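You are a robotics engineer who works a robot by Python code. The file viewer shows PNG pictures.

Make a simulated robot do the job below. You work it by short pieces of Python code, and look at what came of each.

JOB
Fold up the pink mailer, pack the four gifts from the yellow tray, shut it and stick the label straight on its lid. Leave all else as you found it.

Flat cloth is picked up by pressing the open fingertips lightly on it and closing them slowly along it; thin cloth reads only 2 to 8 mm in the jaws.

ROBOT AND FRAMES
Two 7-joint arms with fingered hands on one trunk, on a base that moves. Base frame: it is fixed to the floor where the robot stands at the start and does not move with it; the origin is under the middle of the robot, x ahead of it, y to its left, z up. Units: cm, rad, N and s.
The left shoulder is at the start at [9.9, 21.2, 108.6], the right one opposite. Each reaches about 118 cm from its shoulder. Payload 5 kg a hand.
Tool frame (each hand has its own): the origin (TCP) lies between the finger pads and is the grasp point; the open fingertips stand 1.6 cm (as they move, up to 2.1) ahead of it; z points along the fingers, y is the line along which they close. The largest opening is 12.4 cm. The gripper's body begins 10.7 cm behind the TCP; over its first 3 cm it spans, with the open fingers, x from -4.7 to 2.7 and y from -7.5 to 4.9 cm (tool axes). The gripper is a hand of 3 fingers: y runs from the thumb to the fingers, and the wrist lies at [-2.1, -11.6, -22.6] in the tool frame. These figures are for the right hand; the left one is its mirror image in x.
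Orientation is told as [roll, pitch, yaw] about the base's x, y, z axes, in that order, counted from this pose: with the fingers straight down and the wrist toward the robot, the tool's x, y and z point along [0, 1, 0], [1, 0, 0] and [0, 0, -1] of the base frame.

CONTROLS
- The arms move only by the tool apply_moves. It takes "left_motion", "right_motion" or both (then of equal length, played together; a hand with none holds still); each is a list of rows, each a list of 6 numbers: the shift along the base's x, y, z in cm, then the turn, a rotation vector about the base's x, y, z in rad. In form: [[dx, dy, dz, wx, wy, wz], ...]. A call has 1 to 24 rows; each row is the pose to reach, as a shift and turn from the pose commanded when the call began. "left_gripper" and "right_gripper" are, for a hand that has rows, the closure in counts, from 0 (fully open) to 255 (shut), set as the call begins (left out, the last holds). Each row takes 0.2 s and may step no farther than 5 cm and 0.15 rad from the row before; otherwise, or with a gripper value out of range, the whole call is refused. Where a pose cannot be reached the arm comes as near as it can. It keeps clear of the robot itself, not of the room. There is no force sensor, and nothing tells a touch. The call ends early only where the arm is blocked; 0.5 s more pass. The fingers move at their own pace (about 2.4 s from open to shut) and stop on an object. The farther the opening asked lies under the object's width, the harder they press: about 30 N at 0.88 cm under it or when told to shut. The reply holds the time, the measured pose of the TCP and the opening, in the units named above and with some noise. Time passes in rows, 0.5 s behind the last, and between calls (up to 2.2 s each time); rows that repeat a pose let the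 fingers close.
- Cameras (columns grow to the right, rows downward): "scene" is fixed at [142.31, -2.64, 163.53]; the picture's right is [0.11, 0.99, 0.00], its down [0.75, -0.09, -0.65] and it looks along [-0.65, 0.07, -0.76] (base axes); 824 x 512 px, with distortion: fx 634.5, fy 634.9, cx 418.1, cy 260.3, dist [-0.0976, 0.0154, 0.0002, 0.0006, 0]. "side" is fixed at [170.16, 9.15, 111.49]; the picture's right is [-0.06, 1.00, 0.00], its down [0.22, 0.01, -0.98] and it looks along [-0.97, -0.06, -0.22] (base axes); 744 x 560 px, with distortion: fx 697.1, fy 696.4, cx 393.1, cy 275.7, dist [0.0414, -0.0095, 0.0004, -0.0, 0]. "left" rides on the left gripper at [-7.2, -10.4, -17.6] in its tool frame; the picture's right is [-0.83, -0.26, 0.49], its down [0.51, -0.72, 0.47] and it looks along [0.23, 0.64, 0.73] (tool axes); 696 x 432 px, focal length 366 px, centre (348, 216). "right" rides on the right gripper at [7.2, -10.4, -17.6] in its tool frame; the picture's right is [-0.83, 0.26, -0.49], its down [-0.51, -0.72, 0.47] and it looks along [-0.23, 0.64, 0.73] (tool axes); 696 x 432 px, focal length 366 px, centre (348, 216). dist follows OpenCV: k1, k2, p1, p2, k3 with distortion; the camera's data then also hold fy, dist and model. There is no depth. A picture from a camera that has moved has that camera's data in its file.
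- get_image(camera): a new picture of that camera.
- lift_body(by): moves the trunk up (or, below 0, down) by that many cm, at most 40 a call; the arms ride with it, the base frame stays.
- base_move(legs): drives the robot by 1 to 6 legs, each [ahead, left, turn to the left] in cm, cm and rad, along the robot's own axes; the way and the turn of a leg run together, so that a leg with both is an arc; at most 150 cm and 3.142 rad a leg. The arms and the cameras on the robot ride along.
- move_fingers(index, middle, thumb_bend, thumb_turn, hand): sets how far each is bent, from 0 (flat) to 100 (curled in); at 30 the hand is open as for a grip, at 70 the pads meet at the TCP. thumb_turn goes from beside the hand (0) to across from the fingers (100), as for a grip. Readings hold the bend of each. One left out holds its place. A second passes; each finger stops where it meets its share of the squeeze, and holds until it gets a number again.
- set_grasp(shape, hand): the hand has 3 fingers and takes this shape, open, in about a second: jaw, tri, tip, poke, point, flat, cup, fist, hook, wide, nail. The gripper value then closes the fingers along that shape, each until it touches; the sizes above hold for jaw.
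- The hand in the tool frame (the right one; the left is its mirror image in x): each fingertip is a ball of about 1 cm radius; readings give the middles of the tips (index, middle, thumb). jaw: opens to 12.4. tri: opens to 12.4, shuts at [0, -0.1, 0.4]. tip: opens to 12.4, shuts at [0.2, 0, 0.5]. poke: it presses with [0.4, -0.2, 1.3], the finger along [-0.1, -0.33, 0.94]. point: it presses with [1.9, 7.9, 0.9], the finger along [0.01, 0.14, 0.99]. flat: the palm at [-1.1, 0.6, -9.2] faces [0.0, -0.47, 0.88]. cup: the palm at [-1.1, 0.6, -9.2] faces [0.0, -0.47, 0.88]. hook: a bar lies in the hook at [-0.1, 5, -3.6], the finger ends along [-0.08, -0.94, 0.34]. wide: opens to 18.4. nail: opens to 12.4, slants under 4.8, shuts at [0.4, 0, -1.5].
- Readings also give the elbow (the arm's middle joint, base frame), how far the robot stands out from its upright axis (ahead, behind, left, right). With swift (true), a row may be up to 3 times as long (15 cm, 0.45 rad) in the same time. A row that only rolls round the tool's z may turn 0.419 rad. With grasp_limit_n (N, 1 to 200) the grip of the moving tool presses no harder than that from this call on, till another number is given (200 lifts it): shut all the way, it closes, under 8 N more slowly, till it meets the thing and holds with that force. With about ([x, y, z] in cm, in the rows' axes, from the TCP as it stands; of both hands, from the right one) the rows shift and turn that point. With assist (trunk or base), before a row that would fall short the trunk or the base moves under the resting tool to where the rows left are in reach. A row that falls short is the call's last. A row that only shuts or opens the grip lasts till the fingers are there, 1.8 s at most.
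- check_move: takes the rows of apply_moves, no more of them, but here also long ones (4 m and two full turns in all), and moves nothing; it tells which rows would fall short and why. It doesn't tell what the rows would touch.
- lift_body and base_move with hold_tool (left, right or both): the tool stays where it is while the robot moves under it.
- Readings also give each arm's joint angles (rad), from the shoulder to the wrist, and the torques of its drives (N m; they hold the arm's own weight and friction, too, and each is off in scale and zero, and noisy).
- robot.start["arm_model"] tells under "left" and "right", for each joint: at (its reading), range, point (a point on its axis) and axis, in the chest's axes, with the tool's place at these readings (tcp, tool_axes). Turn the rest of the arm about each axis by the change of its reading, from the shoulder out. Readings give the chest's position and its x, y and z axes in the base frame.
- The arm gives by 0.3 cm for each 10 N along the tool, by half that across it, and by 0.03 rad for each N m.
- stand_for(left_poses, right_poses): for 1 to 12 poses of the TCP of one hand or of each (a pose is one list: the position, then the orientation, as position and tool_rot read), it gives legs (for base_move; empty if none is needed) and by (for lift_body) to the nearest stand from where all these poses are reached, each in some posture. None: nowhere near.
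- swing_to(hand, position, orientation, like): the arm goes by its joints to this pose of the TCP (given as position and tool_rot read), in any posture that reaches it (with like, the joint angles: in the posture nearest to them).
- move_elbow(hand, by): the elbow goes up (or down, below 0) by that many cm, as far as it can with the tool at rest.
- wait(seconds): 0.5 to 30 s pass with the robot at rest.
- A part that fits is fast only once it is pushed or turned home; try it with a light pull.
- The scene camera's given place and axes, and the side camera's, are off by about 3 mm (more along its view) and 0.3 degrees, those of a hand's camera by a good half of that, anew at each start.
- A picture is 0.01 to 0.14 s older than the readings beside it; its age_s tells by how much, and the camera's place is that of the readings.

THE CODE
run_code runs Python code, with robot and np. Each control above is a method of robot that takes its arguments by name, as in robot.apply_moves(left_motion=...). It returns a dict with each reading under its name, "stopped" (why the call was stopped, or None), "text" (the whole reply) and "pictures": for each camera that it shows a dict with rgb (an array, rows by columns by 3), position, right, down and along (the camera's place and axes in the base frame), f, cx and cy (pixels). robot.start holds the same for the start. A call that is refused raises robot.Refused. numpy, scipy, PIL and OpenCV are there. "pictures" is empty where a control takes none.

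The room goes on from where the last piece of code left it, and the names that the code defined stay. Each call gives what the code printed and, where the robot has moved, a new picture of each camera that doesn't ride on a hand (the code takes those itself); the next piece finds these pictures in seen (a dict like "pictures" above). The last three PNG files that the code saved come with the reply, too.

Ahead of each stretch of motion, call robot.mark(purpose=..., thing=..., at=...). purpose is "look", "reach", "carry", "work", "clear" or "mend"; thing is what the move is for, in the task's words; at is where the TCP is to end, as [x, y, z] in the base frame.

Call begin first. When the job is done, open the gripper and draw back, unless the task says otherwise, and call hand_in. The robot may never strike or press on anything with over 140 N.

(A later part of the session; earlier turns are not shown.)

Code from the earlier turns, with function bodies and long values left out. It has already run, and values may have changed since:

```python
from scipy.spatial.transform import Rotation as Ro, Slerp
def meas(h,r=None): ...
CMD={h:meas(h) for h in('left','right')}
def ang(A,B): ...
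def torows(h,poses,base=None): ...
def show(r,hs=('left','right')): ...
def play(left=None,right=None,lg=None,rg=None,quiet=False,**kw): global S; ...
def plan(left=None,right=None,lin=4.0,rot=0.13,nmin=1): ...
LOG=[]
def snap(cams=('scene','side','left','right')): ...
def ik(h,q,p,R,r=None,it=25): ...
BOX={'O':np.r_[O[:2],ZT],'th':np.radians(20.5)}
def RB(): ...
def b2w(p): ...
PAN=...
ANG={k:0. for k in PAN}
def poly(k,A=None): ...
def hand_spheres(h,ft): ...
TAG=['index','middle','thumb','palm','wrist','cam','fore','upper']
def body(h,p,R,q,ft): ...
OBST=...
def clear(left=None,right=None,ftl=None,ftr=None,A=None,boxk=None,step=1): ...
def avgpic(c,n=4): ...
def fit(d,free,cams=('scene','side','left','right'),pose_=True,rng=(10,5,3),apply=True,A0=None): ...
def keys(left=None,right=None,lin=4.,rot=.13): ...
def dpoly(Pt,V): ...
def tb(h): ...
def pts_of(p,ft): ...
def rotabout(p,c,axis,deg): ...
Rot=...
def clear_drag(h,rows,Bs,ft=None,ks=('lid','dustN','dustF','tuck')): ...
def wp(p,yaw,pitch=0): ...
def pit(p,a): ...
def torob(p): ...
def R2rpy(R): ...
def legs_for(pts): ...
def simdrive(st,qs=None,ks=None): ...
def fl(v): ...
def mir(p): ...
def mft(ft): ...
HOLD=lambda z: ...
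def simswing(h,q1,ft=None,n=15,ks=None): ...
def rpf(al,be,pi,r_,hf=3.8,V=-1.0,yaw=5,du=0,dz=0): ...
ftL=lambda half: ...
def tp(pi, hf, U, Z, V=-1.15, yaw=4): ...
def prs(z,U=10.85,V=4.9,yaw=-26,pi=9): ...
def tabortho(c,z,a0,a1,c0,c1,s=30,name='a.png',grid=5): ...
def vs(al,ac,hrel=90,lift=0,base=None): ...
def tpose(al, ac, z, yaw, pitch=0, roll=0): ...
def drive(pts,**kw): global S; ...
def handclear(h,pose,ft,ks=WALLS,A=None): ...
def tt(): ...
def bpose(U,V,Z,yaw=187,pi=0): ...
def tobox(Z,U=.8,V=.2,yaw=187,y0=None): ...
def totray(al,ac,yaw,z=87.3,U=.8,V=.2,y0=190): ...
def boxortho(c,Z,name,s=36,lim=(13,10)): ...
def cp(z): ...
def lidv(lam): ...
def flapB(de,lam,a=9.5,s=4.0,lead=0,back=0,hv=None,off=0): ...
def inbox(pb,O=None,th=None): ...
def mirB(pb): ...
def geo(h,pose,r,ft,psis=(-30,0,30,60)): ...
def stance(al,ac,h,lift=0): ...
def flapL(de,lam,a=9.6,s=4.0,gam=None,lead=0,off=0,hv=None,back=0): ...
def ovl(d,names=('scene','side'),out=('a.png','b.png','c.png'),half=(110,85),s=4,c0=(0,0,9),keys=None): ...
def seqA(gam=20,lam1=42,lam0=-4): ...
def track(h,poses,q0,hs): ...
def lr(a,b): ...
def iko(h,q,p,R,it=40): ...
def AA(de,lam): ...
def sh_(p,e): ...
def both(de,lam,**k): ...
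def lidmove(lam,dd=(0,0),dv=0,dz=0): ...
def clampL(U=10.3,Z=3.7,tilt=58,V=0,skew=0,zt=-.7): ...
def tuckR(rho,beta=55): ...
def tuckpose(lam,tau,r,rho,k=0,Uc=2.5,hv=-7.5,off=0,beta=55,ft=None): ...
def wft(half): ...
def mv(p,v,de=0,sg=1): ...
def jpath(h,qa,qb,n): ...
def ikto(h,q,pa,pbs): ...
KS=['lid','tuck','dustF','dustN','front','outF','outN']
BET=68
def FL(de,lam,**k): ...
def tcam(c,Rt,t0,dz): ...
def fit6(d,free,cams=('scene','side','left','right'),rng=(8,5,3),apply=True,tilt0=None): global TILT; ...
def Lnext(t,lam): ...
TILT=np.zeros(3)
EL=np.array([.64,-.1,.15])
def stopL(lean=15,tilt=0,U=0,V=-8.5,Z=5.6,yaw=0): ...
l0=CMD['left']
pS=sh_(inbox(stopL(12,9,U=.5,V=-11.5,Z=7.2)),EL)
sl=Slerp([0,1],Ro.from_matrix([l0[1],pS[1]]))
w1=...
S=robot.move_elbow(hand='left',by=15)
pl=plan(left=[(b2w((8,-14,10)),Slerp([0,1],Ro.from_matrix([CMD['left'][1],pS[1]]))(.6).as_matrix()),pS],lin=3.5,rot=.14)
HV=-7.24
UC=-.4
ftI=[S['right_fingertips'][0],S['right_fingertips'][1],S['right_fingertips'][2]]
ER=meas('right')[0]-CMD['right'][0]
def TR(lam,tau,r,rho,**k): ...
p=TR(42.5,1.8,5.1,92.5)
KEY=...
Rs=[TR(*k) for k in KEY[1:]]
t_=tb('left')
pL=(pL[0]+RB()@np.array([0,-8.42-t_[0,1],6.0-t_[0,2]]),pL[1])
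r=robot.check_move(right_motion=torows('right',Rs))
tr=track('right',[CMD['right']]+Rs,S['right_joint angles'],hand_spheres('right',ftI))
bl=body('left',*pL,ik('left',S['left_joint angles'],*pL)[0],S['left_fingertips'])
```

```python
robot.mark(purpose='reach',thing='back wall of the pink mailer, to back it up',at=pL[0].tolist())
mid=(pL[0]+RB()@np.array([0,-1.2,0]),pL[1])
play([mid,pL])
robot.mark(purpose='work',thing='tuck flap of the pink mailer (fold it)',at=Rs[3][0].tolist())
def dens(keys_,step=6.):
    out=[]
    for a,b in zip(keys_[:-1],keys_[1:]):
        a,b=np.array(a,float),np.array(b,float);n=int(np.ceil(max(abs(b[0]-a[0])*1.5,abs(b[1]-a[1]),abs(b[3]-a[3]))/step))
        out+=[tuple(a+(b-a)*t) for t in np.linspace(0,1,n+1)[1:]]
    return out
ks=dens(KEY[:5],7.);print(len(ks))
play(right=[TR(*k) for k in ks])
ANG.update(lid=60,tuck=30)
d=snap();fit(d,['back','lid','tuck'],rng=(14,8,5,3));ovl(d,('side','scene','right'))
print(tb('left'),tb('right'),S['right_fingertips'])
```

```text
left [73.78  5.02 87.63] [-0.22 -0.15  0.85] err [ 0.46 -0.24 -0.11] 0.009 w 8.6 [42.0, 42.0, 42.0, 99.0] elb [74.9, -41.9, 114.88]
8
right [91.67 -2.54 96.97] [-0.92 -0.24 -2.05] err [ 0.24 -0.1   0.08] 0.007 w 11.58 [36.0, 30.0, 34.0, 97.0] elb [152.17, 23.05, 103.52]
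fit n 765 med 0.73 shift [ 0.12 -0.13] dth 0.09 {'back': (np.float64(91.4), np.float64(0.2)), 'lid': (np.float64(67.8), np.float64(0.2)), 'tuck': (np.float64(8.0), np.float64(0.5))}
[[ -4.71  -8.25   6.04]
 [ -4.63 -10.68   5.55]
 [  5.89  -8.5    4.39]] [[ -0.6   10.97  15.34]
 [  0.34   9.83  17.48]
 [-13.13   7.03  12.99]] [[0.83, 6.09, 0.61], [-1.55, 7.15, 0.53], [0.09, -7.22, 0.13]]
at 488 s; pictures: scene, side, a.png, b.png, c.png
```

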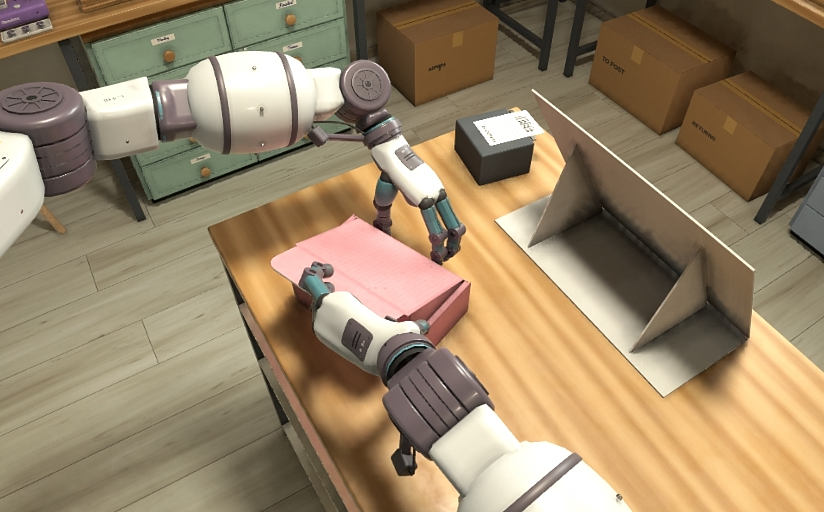

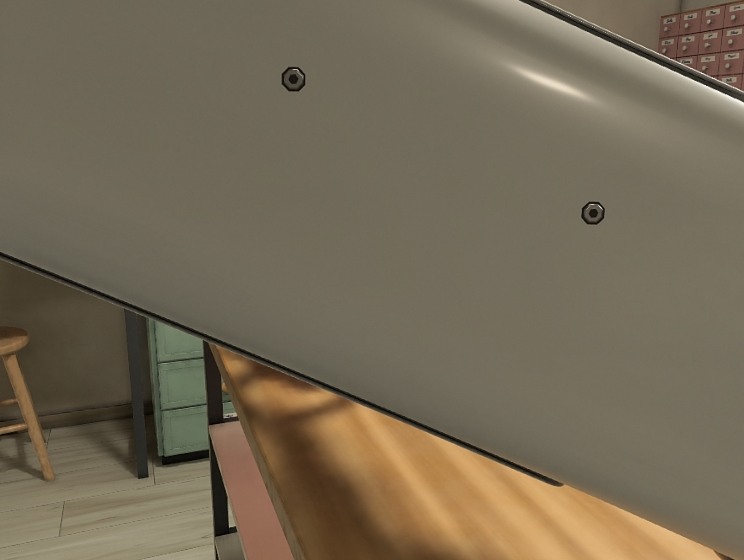

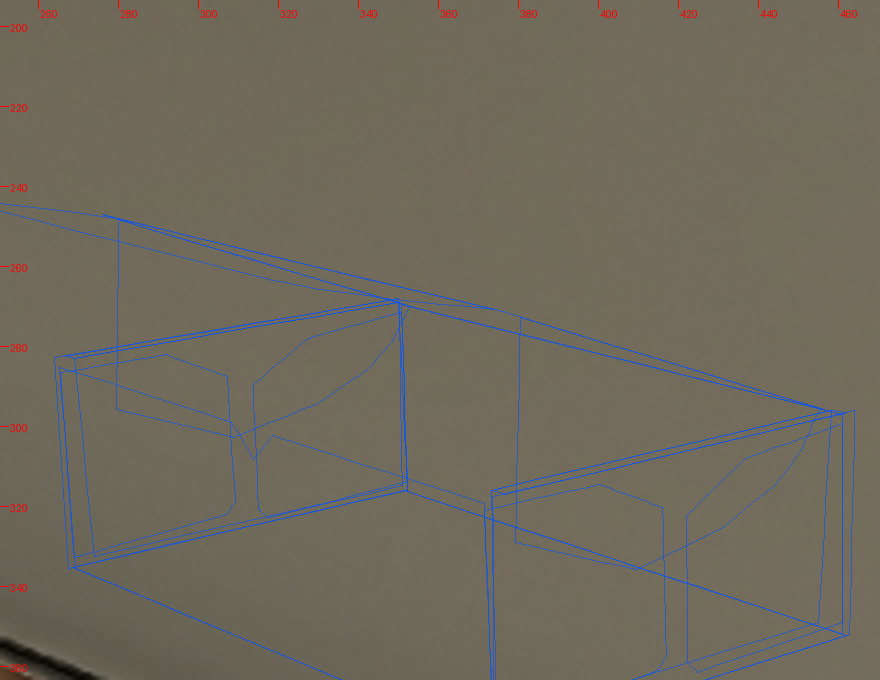

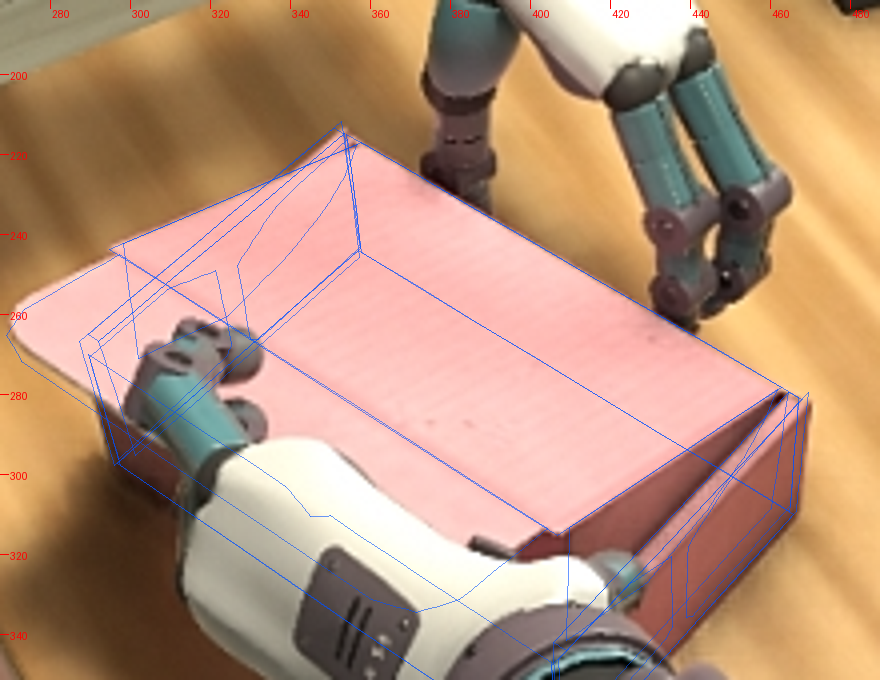

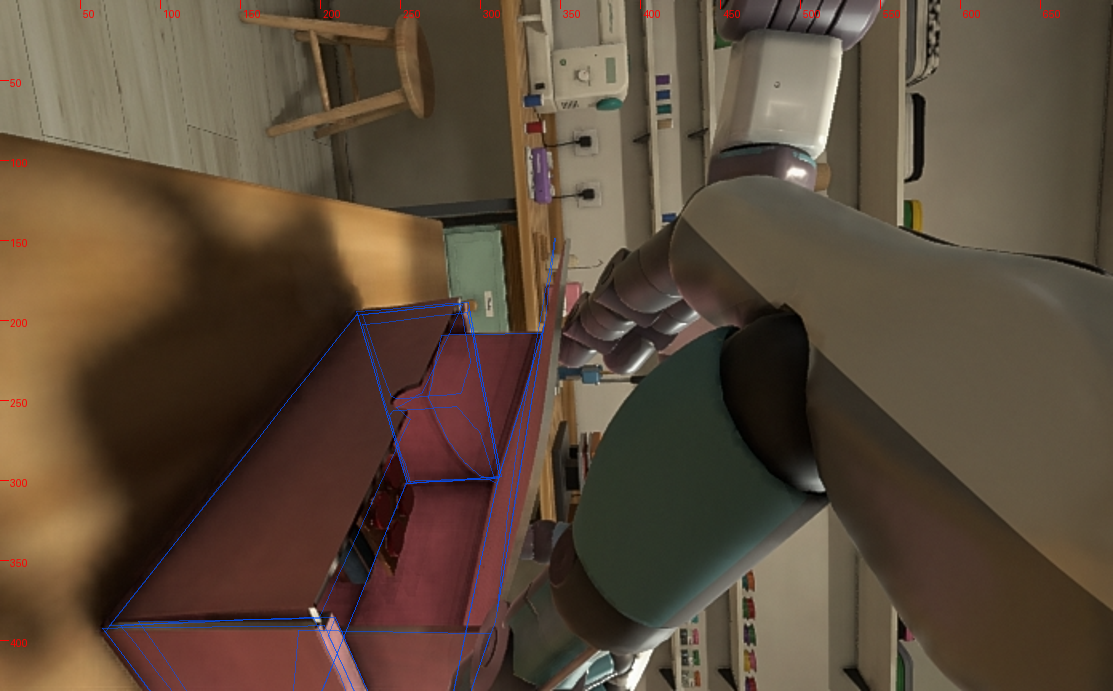

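```python
S=robot.move_fingers(middle=12,thumb_bend=0,hand='right');show(S,['right']);ftI=S['right_fingertips'];print(ftI,tb('right'))
ANG.update(tuck=4);d=snap(('scene','left','right'));fit(d,['back','lid','tuck'],cams=('scene','left','right'),rng=(8,5,3));print(tb('right'),poly('lid')[:,1:].round(2))
BET=70;ER=np.array([.15,0,.03]);HV=float(poly('lid')[0,1])
KEY=[(69,4,5.35,141),(78,5,5.7,135),(87,6,5.9,130),(89.5,15,5.8,130),(89,30,5.55,130),(88,45,5.35,130),(86,60,5.15,130),(84,68,5.05,130),(80,75,5,130),(75,82,4.95,130),(70,88,4.95,130),(64,94,4.95,130),(60,99,4.9,130),(59,105,4.85,130),(65,105,4.75,130),(71,105,4.65,130)]
Rs=[TR(*k) for k in KEY[1:]]
r=robot.check_move(right_motion=torows('right',Rs));print(r['text'][:100])
tr=track('right',[CMD['right']]+Rs,S['right_joint angles'],hand_spheres('right',ftI))
for k,b in zip(KEY,tr):
    A=dict(ANG);A.update(lid=k[0]-(ANG['back']-90),tuck=k[1]);dd=np.min([dpoly(b[2][:,:3],V) for V in OBST['table']],0)-b[2][:,3]
    print(k,b[0].round(1),'%.3f'%b[1],round(float(dd.min()),1),TAG[int(b[2][dd.argmin(),4])],handclear('right',TR(*k),ftI,ks=['lid','tuck','dustN','outN','front'],A=A)[:3],pts_of(TR(*k),ftI)[[0,2]].round(1).tolist())
ovl(d,('scene','right'))
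```

```text
right [91.66 -2.53 96.93] [-0.92 -0.24 -2.05] err [ 0.23 -0.09  0.04] 0.008 w 14.02 [37.0, 13.0, 0.0, 99.0] elb [152.17, 23.05, 103.52]
[[0.8, 5.72, 0.76], [-1.5, 10.81, -0.67], [-0.18, -9.56, -0.81]] [[ -0.89  10.72  15.14]
 [  3.29  11.74  18.98]
 [-15.65   6.86  13.14]]
fit n 811 med 0.76 shift [-0.01  0.06] dth 0.12 {'back': (np.float64(90.9), np.float64(0.2)), 'lid': (np.float64(68.4), np.float64(0.2)), 'tuck': (np.float64(3.3), np.float64(0.4))}
[[ -0.86  10.66  15.14]
 [  3.32  11.67  18.98]
 [-15.63   6.83  13.14]] [[-7.28  7.5 ]
 [-7.28  7.5 ]
 [ 6.24 12.6 ]
 [ 6.24 12.6 ]]
every row is in reach
right fingertips at the last pose, as now bent (base frame): [[86.3, -5.7, 89.
(69, 4, 5.35, 141) [ 1.5  0.7 -1.3  2.2  0.8 -0.5 -0.6] 0.000 12.1 thumb [('tuck', (-0.1, 'index')), ('lid', (3.8, 'thumb')), ('dustN', (4.0, 'thumb'))] [[-0.3, 10.9, 15.1], [-15.2, 7.4, 13.5]]
(78, 5, 5.7, 135) [ 1.5  0.7 -1.3  2.2  0.8 -0.6 -0.5] 0.000 9.1 thumb [('tuck', (-0.2, 'index')), ('outN', (3.5, 'thumb')), ('front', (3.8, 'thumb'))] [[-0.3, 12.2, 12.1], [-15.2, 8.9, 10.1]]
(87, 6, 5.9, 130) [ 1.5  0.7 -1.3  2.2  0.9 -0.6 -0.5] 0.000 5.6 thumb [('tuck', (-0.2, 'index')), ('outN', (3.2, 'thumb')), ('front', (3.3, 'thumb'))] [[-0.3, 12.9, 8.9], [-15.2, 9.8, 6.6]]
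(89.5, 15, 5.8, 130) [ 1.4  0.7 -1.3  2.1  0.8 -0.5 -0.5] 0.000 3.8 thumb [('tuck', (-0.2, 'index')), ('outN', (3.1, 'thumb')), ('front', (3.3, 'thumb'))] [[-0.3, 12.9, 7.1], [-15.2, 9.7, 4.8]]
(89, 30, 5.55, 130) [ 1.4  0.7 -1.3  2.1  0.8 -0.5 -0.5] 0.000 2.6 thumb [('tuck', (-0.2, 'index')), ('outN', (2.9, 'thumb')), ('front', (3.1, 'thumb'))] [[-0.3, 12.3, 5.9], [-15.2, 9.2, 3.6]]
(88, 45, 5.35, 130) [ 1.4  0.7 -1.4  2.1  0.9 -0.5 -0.6] 0.000 1.8 thumb [('tuck', (-0.2, 'index')), ('outN', (2.7, 'thumb')), ('front', (2.9, 'thumb'))] [[-0.3, 11.6, 5.0], [-15.2, 8.4, 2.8]]
(86, 60, 5.15, 130) [ 1.5  0.7 -1.4  2.1  0.9 -0.5 -0.6] 0.000 1.5 thumb [('tuck', (-0.2, 'index')), ('front', (2.0, 'index')), ('outN', (2.6, 'thumb'))] [[-0.3, 10.7, 4.7], [-15.2, 7.5, 2.5]]
(84, 68, 5.05, 130) [ 1.5  0.7 -1.4  2.1  0.9 -0.5 -0.6] 0.000 1.7 thumb [('tuck', (-0.2, 'index')), ('front', (1.5, 'index')), ('lid', (2.2, 'middle'))] [[-0.3, 10.2, 5.0], [-15.2, 7.0, 2.7]]
(80, 75, 5, 130) [ 1.5  0.7 -1.4  2.1  0.9 -0.5 -0.6] 0.000 2.6 thumb [('tuck', (-0.2, 'index')), ('front', (1.1, 'index')), ('lid', (2.0, 'middle'))] [[-0.3, 9.8, 5.8], [-15.2, 6.6, 3.6]]
(75, 82, 4.95, 130) [ 1.5  0.7 -1.4  2.1  0.9 -0.5 -0.6] 0.000 3.8 thumb [('tuck', (-0.2, 'index')), ('front', (0.6, 'index')), ('lid', (1.8, 'middle'))] [[-0.3, 9.4, 7.0], [-15.2, 6.2, 4.8]]
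(70, 88, 4.95, 130) [ 1.5  0.7 -1.4  2.1  1.  -0.5 -0.6] 0.000 4.9 thumb [('tuck', (-0.2, 'index')), ('front', (0.5, 'index')), ('lid', (1.8, 'middle'))] [[-0.3, 8.9, 8.2], [-15.2, 5.7, 5.9]]
(64, 94, 4.95, 130) [ 1.5  0.7 -1.4  2.1  1.  -0.5 -0.6] 0.000 6.3 thumb [('tuck', (-0.2, 'index')), ('front', (1.3, 'index')), ('lid', (1.8, 'middle'))] [[-0.3, 8.3, 9.5], [-15.2, 5.1, 7.3]]
(60, 99, 4.9, 130) [ 1.6  0.7 -1.4  2.1  1.  -0.5 -0.6] 0.000 7.2 thumb [('tuck', (-0.2, 'index')), ('lid', (1.7, 'middle')), ('front', (2.0, 'index'))] [[-0.3, 7.7, 10.4], [-15.2, 4.6, 8.2]]
(59, 105, 4.85, 130) [ 1.6  0.7 -1.4  2.   1.  -0.5 -0.6] 0.000 7.2 thumb [('tuck', (-0.2, 'index')), ('lid', (1.3, 'middle')), ('front', (2.1, 'index'))] [[-0.3, 7.2, 10.5], [-15.2, 4.1, 8.2]]
(65, 105, 4.75, 130) [ 1.6  0.7 -1.4  2.   1.  -0.5 -0.6] 0.000 5.8 thumb [('tuck', (-0.2, 'index')), ('front', (0.7, 'index')), ('lid', (0.9, 'middle'))] [[-0.3, 7.4, 9.0], [-15.2, 4.3, 6.8]]
(71, 105, 4.65, 130) [ 1.5  0.7 -1.4  2.   1.  -0.5 -0.6] 0.000 4.3 thumb [('front', (-0.4, 'index')), ('tuck', (-0.2, 'index')), ('lid', (0.5, 'middle'))] [[-0.3, 7.5, 7.6], [-15.2, 4.4, 5.3]]
at 491 s; pictures: scene, side, a.png, b.png
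```

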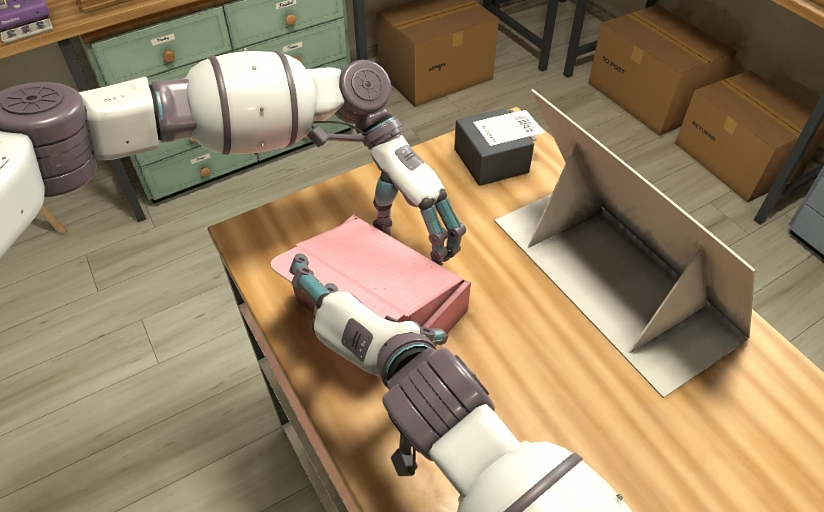

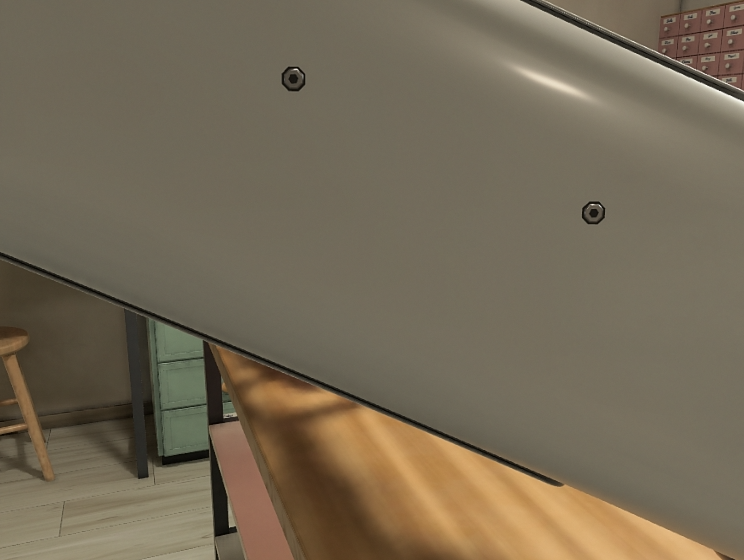

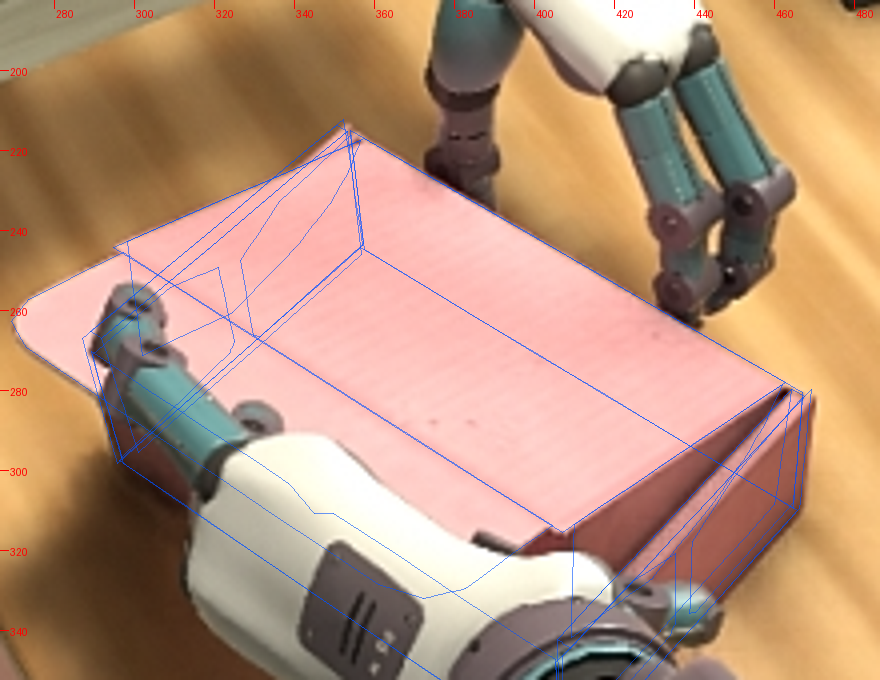

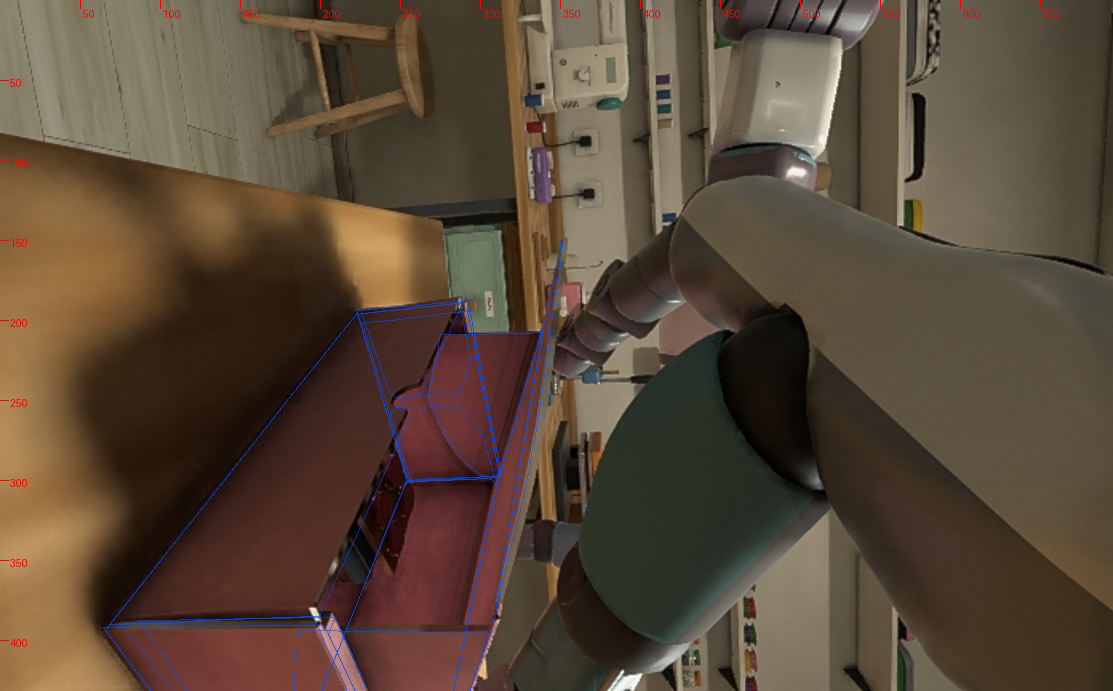

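```python
KEY[0]=(69.3,3.3,5.0,141)
ks=dens(KEY[:5],8.);print(len(ks))
robot.mark(purpose='work',thing='tuck flap of the pink mailer (crease it over the front wall)',at=TR(*ks[-1])[0].tolist())
play(right=[TR(*k) for k in ks])
ANG.update(lid=88,tuck=30)
C3=('scene','left','right')
d=snap(C3);fit(d,['front','back','lid','tuck'],cams=C3,rng=(14,8,5,3));ovl(d,('left','scene','right'))
def rep():
    t_=tb('right')[0];cr=poly('lid')[2];lam=ANG['lid']+ANG['back']-90;t,m=lidv(lam+ANG['tuck']);print('lam %.1f tau %.1f'%(lam,ANG['tuck']),'index',t_,'r %.2f h %.2f'%((t_-cr)[1:]@t[1:],-(t_-cr)[1:]@m[1:]),'crease',cr[1:].round(2),'tip',(cr+6.7*t)[1:].round(2),'front top',poly('front')[:,1:][np.argmax(poly('front')[:,2])].round(2),'left',tb('left')[[0,2],1],S['right_fingertips'][0])
rep()
```

```text
8
right [92.86 -4.31 87.77] [-0.73 -0.28 -2.11] err [ 0.26 -0.11  0.25] 0.014 w 14.14 [36.0, 12.0, 0.0, 99.0] elb [152.44, 21.54, 100.41]
fit n 598 med 0.92 shift [ 0.97 -0.52] dth -0.34 {'front': (np.float64(82.5), np.float64(0.4)), 'back': (np.float64(95.0), np.float64(0.4)), 'lid': (np.float64(89.7), np.float64(0.5)), 'tuck': (np.float64(13.8), np.float64(1.1))}
lam 94.7 tau 13.8 index [-1.34 13.24  6.22] r 5.32 h 1.73 crease [7.65 6.28] tip [14.    4.14] front top [8.35 7.34] left [-7.79 -8.1 ] [0.84, 5.87, 0.71]
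at 494 s; pictures: scene, side, a.png, b.png, c.png
```

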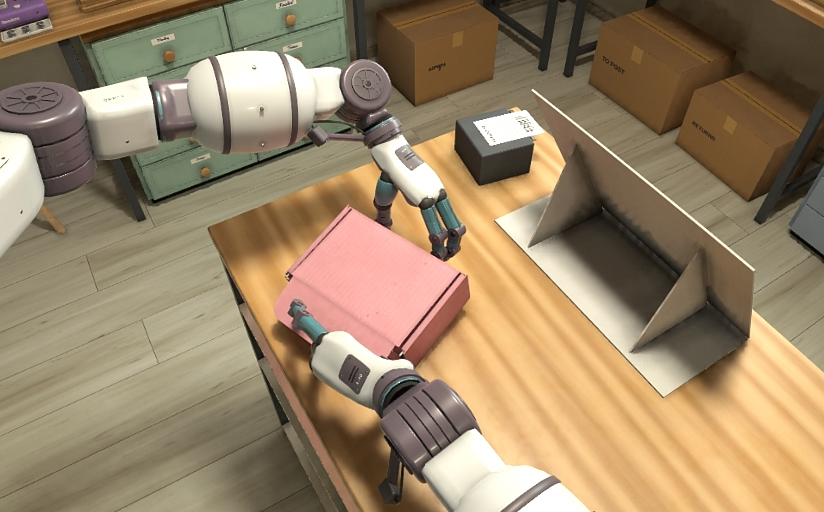

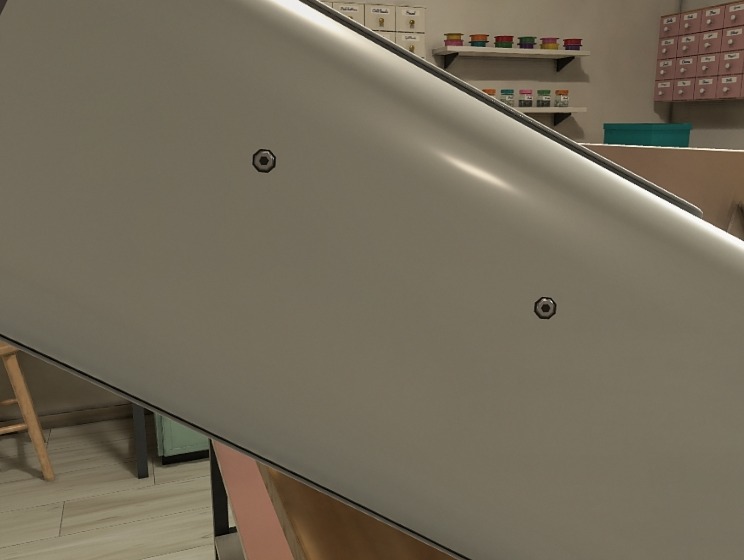

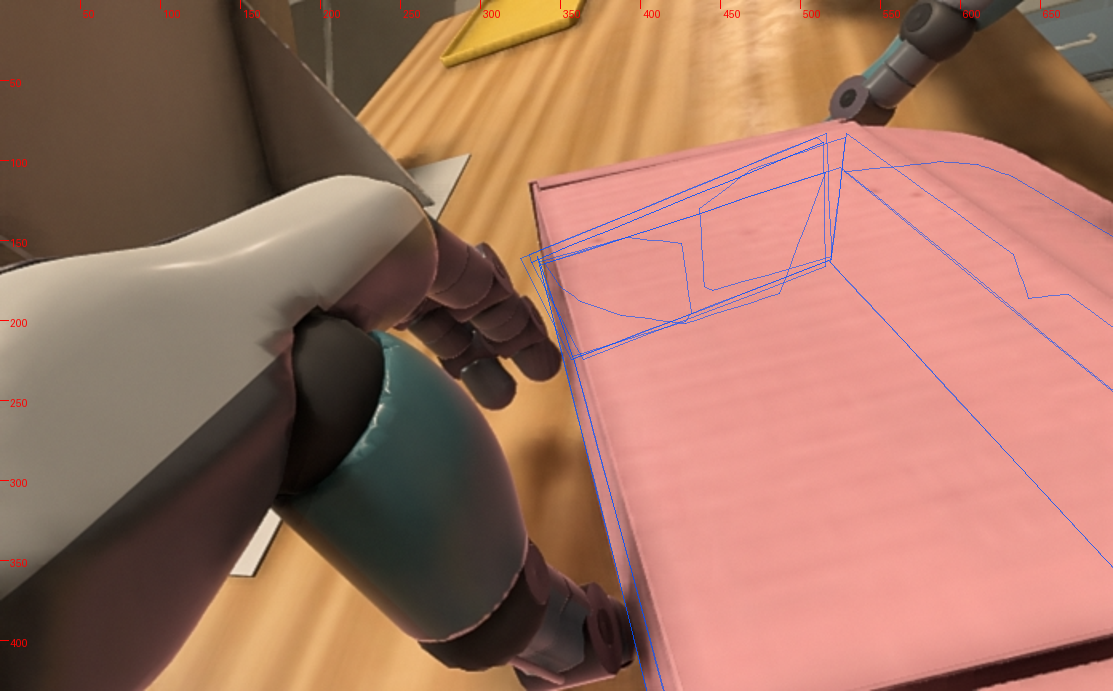

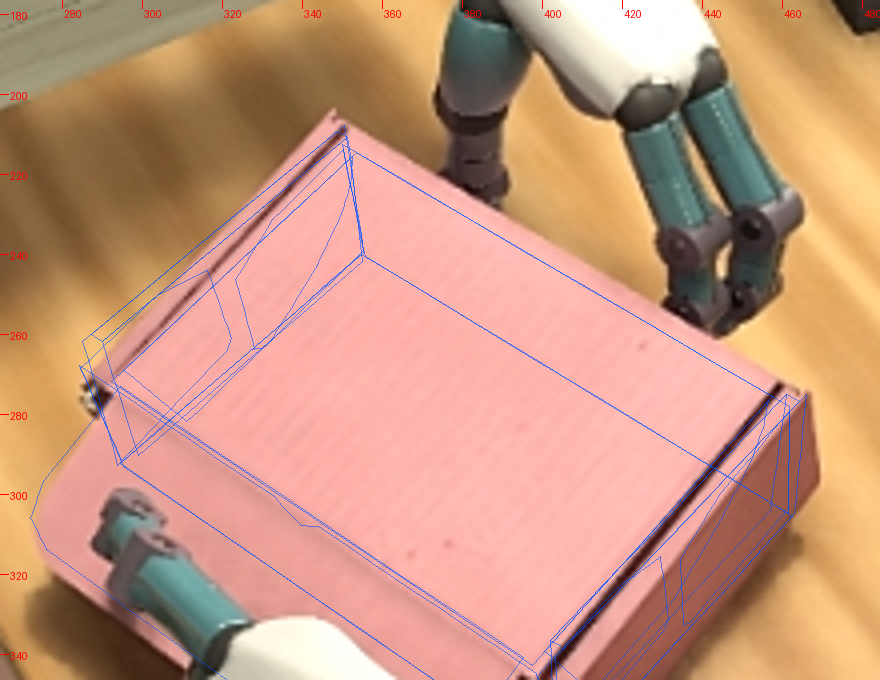

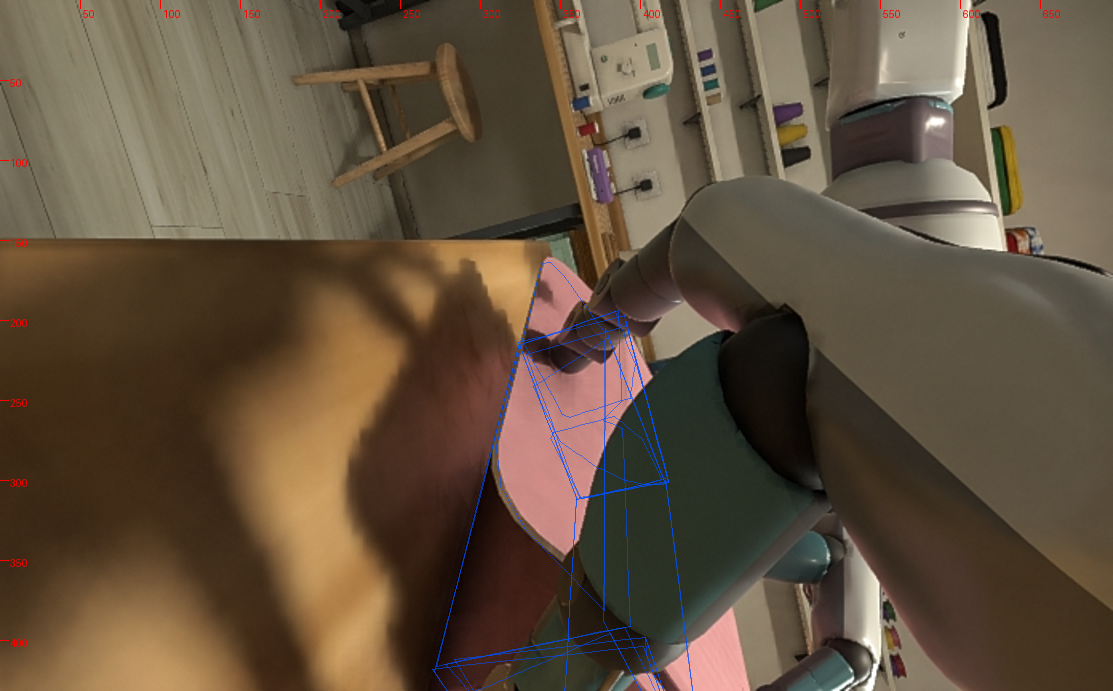

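```python
BOX['O']=BOX['O']-RB()@np.array([.97,-.52,0]);BOX['th']+=np.radians(.34)
BOXflat=dict(O=BOX['O'].copy(),th=BOX['th'])
ANG.update(front=87.6,back=91,lid=89,tuck=16)
d={c:avgpic(c,3) for c in C3};d['S']=S
dT=fit6(d,['lid','tuck'],cams=C3,rng=(16,10,6,4,3),tilt0=[-9,0,1.15]);ovl(dT,('left','scene','right'))
print(tb('left'),tb('right'))
```

```text
fit6 n 579 med 0.63 shift [-0.2  -0.89] dth -0.59 rotU -14.5 rotV 1.0 dz 1.44 {'lid': 86.0, 'tuck': 15.5}
[[-4.45 -7.43  6.08]
 [-4.36 -9.86  5.59]
 [ 6.21 -7.7   4.44]] [[ -0.23  13.61   6.22]
 [  3.87  13.91  10.11]
 [-15.16  10.02   3.87]]
at 494 s; pictures: a.png, b.png, c.png
```

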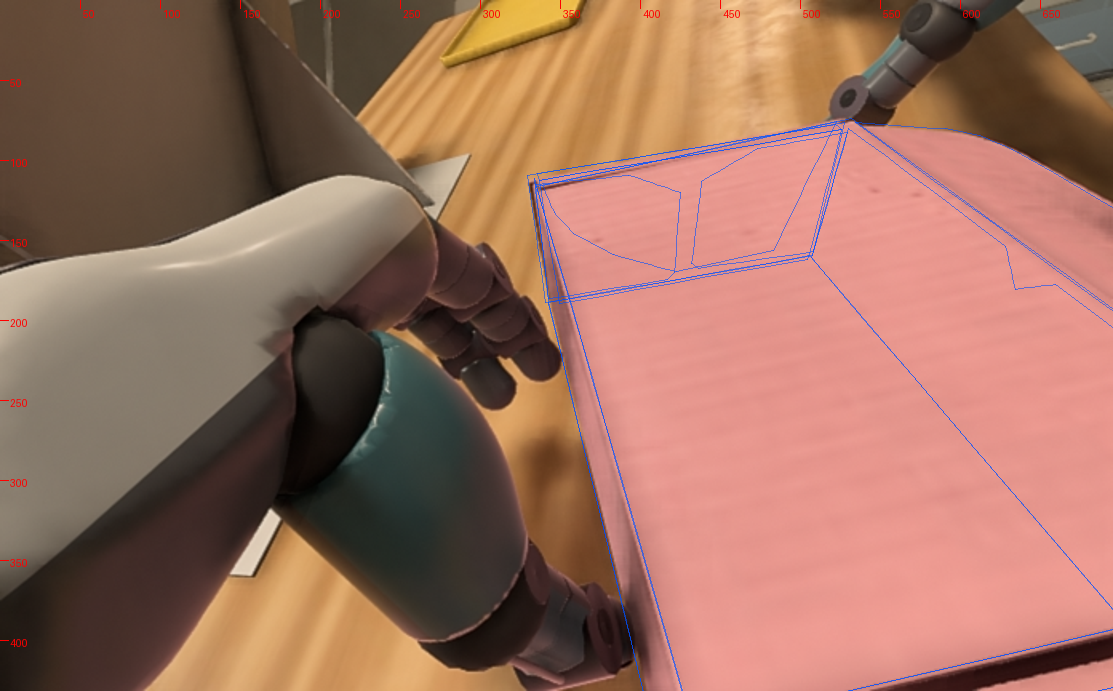

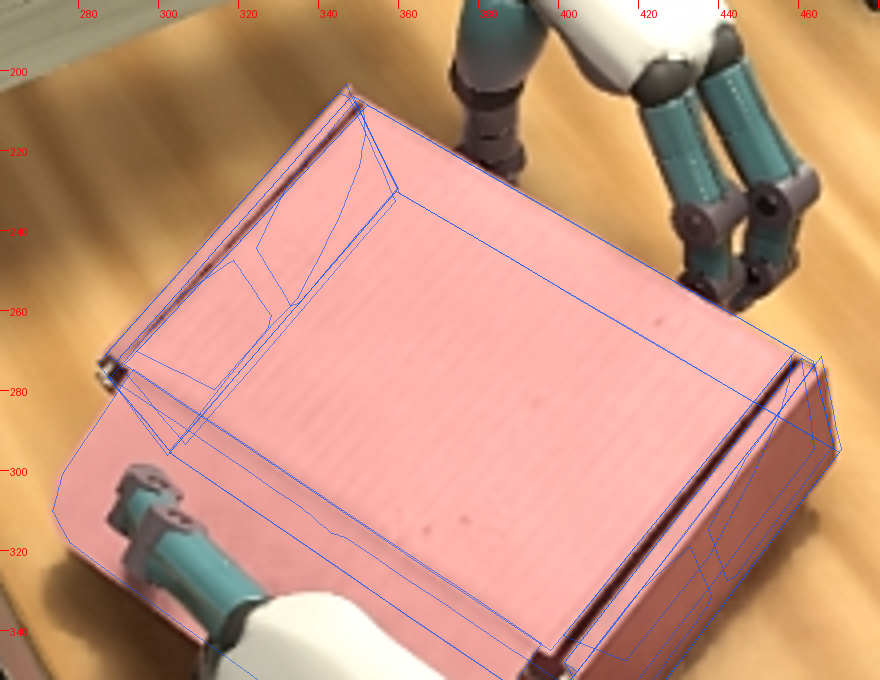

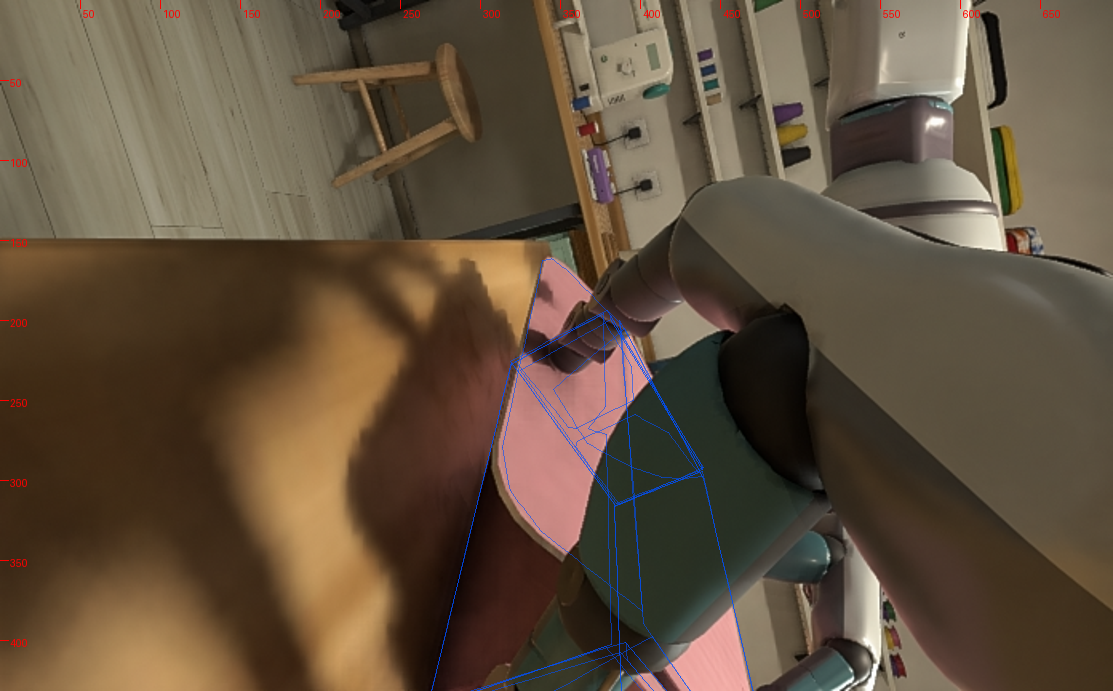

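```python
Rt=Rot.from_rotvec(np.radians([TILT[0],0,0])).as_matrix()
fi=Rt.T@(tb('right')[0]-[0,0,TILT[2]]);print('finger in the box frame',fi)
ANGt=dict(ANG);t,m=lidv(ANG['lid']+1+ANG['tuck']);cr=poly('lid')[2];rr=(fi-cr)[1:]@t[1:];print('r',rr,'h',-(fi-cr)[1:]@m[1:])
BOX['O']=BOX['O']+RB()@np.array([0,7.4*np.cos(np.radians(TILT[0]))-7.4,0]);TILT=np.zeros(3);HV=-7.28
ftI=S['right_fingertips'];ER=meas('right')[0]-CMD['right'][0];ER[2]=.1
tgt=TR(88,6,min(rr,5.7),130);p0=CMD['right'];print(pts_of(tgt,ftI)[0],tb('right')[0])
Rs=[(p0[0]+(tgt[0]-p0[0])*f+np.array([0,0,.25*np.sin(np.pi*f)]),tgt[1]) for f in(.25,.5,.75,1)]
ftLf=np.array(S['left_fingertips']);EL=meas('left')[0]-CMD['left'][0];print(EL)
def poseLA(idx,thb,lean=12):
    """left pose that puts index and thumb tips at these box points"""
    a=ftLf[2]-ftLf[0];a/=np.linalg.norm(a);b=np.array(thb,float)-idx;b/=np.linalg.norm(b)
    z0=np.array([0,np.sin(np.radians(lean)),-np.cos(np.radians(lean))])
    Rr=Rot.align_vectors([b,z0],[a,[0,0,1]],weights=[1000,1])[0].as_matrix()
    return sh_(inbox((np.array(idx,float)-Rr@ftLf[0],Rr)),EL)
pA=poseLA((-1,-8.35,5.8),(9,-6.2,8.65));pA0=poseLA((-1.5,-9.8,7.3),(8.6,-8.2,10.4))
print(pts_of(sh_(pA,-EL),ftLf),pts_of(sh_(pA0,-EL),ftLf))
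l0=CMD['left'];l1=(l0[0]+RB()@np.array([0,-1.3,0]),l0[1]);l2=(l0[0]+RB()@np.array([.3,-2.3,.6]),l0[1])
l3=(l2[0]*.5+pA0[0]*.5+RB()@np.array([0,-.6,0]),Slerp([0,1],Ro.from_matrix([l0[1],pA0[1]]))(.45).as_matrix())
kk=keys(left=[l1,l2,l3,pA0],right=Rs,rot=.14);print(len(kk['left']))
ANG.update(lid=87,tuck=6)
clear(kk['left']+[pA],kk['right'],ftLf.tolist(),ftI,boxk=['lid','back','outF'])
for p in kk['left']: print(pts_of(sh_(p,-EL),ftLf)[[0,2]].tolist())
r=robot.check_move(left_motion=torows('left',kk['left']+[pA]),right_motion=torows('right',kk['right']+kk['right'][-1:]));print(r['text'][:300])
```

```text
finger in the box frame [-0.23 11.98  8.03]
r 4.756482441299598 h 0.8365739619800127
[-0.29 11.67  8.52] [-0.23 13.85  6.22]
[ 0.56 -0.18  0.01]
[[ -1.    -8.35   5.8 ]
 [ -0.15 -10.65   5.4 ]
 [  9.17  -6.16   8.69]] [[ -1.5   -9.8    7.3 ]
 [ -0.77 -12.13   6.9 ]
 [  8.7   -8.18  10.43]]
6
left q [ 2.08  0.72 -1.8   1.28  2.03 -1.18 -0.7 ] elbow [ 74.72 -40.58 122.52]
right q [ 1.48  0.69 -1.33  2.11  0.9  -0.54 -0.55] elbow [151.42  22.27 101.91]
{'l:table': (3.4, 'thumb', 0), 'l:lid': (0.2, 'thumb', 6), 'l:back': (0.3, 'thumb', 6), 'l:outF': (1.7, 'thumb', 6), 'r:table': (3.6, 'thumb', 0), 'r:lid': (3.5, 'index', 5), 'L-R': (17.7, 'thumb', 'middle', 6)}
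[[-4.46, -8.54, 6.11], [6.2, -8.73, 4.41]]
[[-4.16, -9.54, 6.71], [6.5, -9.73, 5.01]]
[[-3.61, -9.89, 6.91], [7.16, -9.65, 6.3]]
[[-3.0, -10.24, 7.11], [7.77, -9.58, 7.6]]
[[-2.29, -10.03, 7.2], [8.28, -8.88, 9.02]]
[[-1.5, -9.8, 7.3], [8.7, -8.18, 10.43]]
every row is in reach
left fingertips at the last pose, as now bent (base frame): [[74.9, 6.8, 88.0], [72.8, 7.8, 87.6], [69.2, -1.8, 91.0]]
right fingertips at the last pose, as now bent (base frame): [[88.5, -7.8, 90.6], [85.6, -10.9, 94.4], [96.9, 5.1, 88.3]]
at 494 s; pictures: scene, side
```

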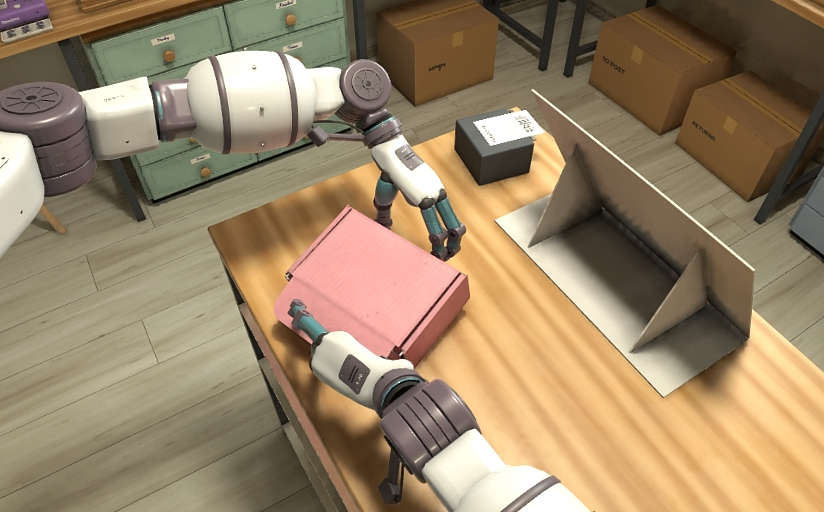

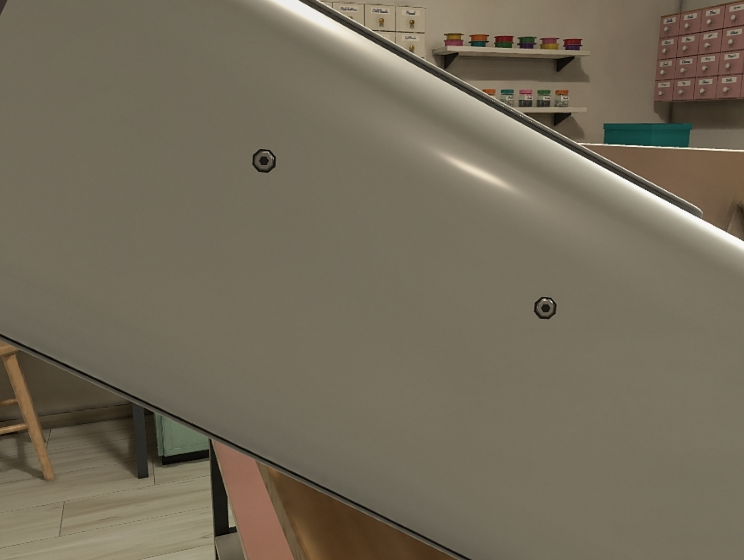

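```python
robot.mark(purpose='mend',thing='pink mailer that rocked forward (set it flat, hold its back down)',at=pA[0].tolist())
play(kk['left'],kk['right'])
d={c:avgpic(c,2) for c in C3};d['S']=S
dT=fit6(d,['back','lid','tuck'],cams=C3,rng=(14,8,5,3),tilt0=[0,0,0]);ovl(dT,('left','scene','right'));rep();print(tb('left'))
```

```text
left [70.85  4.45 91.52] [-0.19  0.3   1.03] err [ 0.59 -0.15  0.2 ] 0.006 w 8.57 [42.0, 42.0, 42.0, 99.0] elb [74.89, -38.18, 123.4]
right [91.65 -2.69 90.05] [-0.72 -0.27 -2.13] err [ 0.18  0.08 -0.08] 0.006 w 13.9 [38.0, 12.0, 0.0, 99.0] elb [151.19, 22.55, 102.13]
fit6 n 775 med 0.70 shift [ 0.37 -0.88] dth 0.36 rotU -3.5 rotV 0.7 dz -0.46 {'back': 92.1, 'lid': 83.0, 'tuck': 8.4}
lam 85.1 tau 8.4 index [-0.96 12.6   8.29] r 5.35 h -0.11 crease [7.27 8.73] tip [13.96  8.32] front top [7.71 7.39] left [-8.9  -7.24] [0.92, 5.64, 0.78]
[[ -1.97  -8.9    7.48]
 [ -1.25 -11.24   7.07]
 [  8.17  -7.24  10.68]]
at 495 s; pictures: scene, side, a.png, b.png, c.png
```

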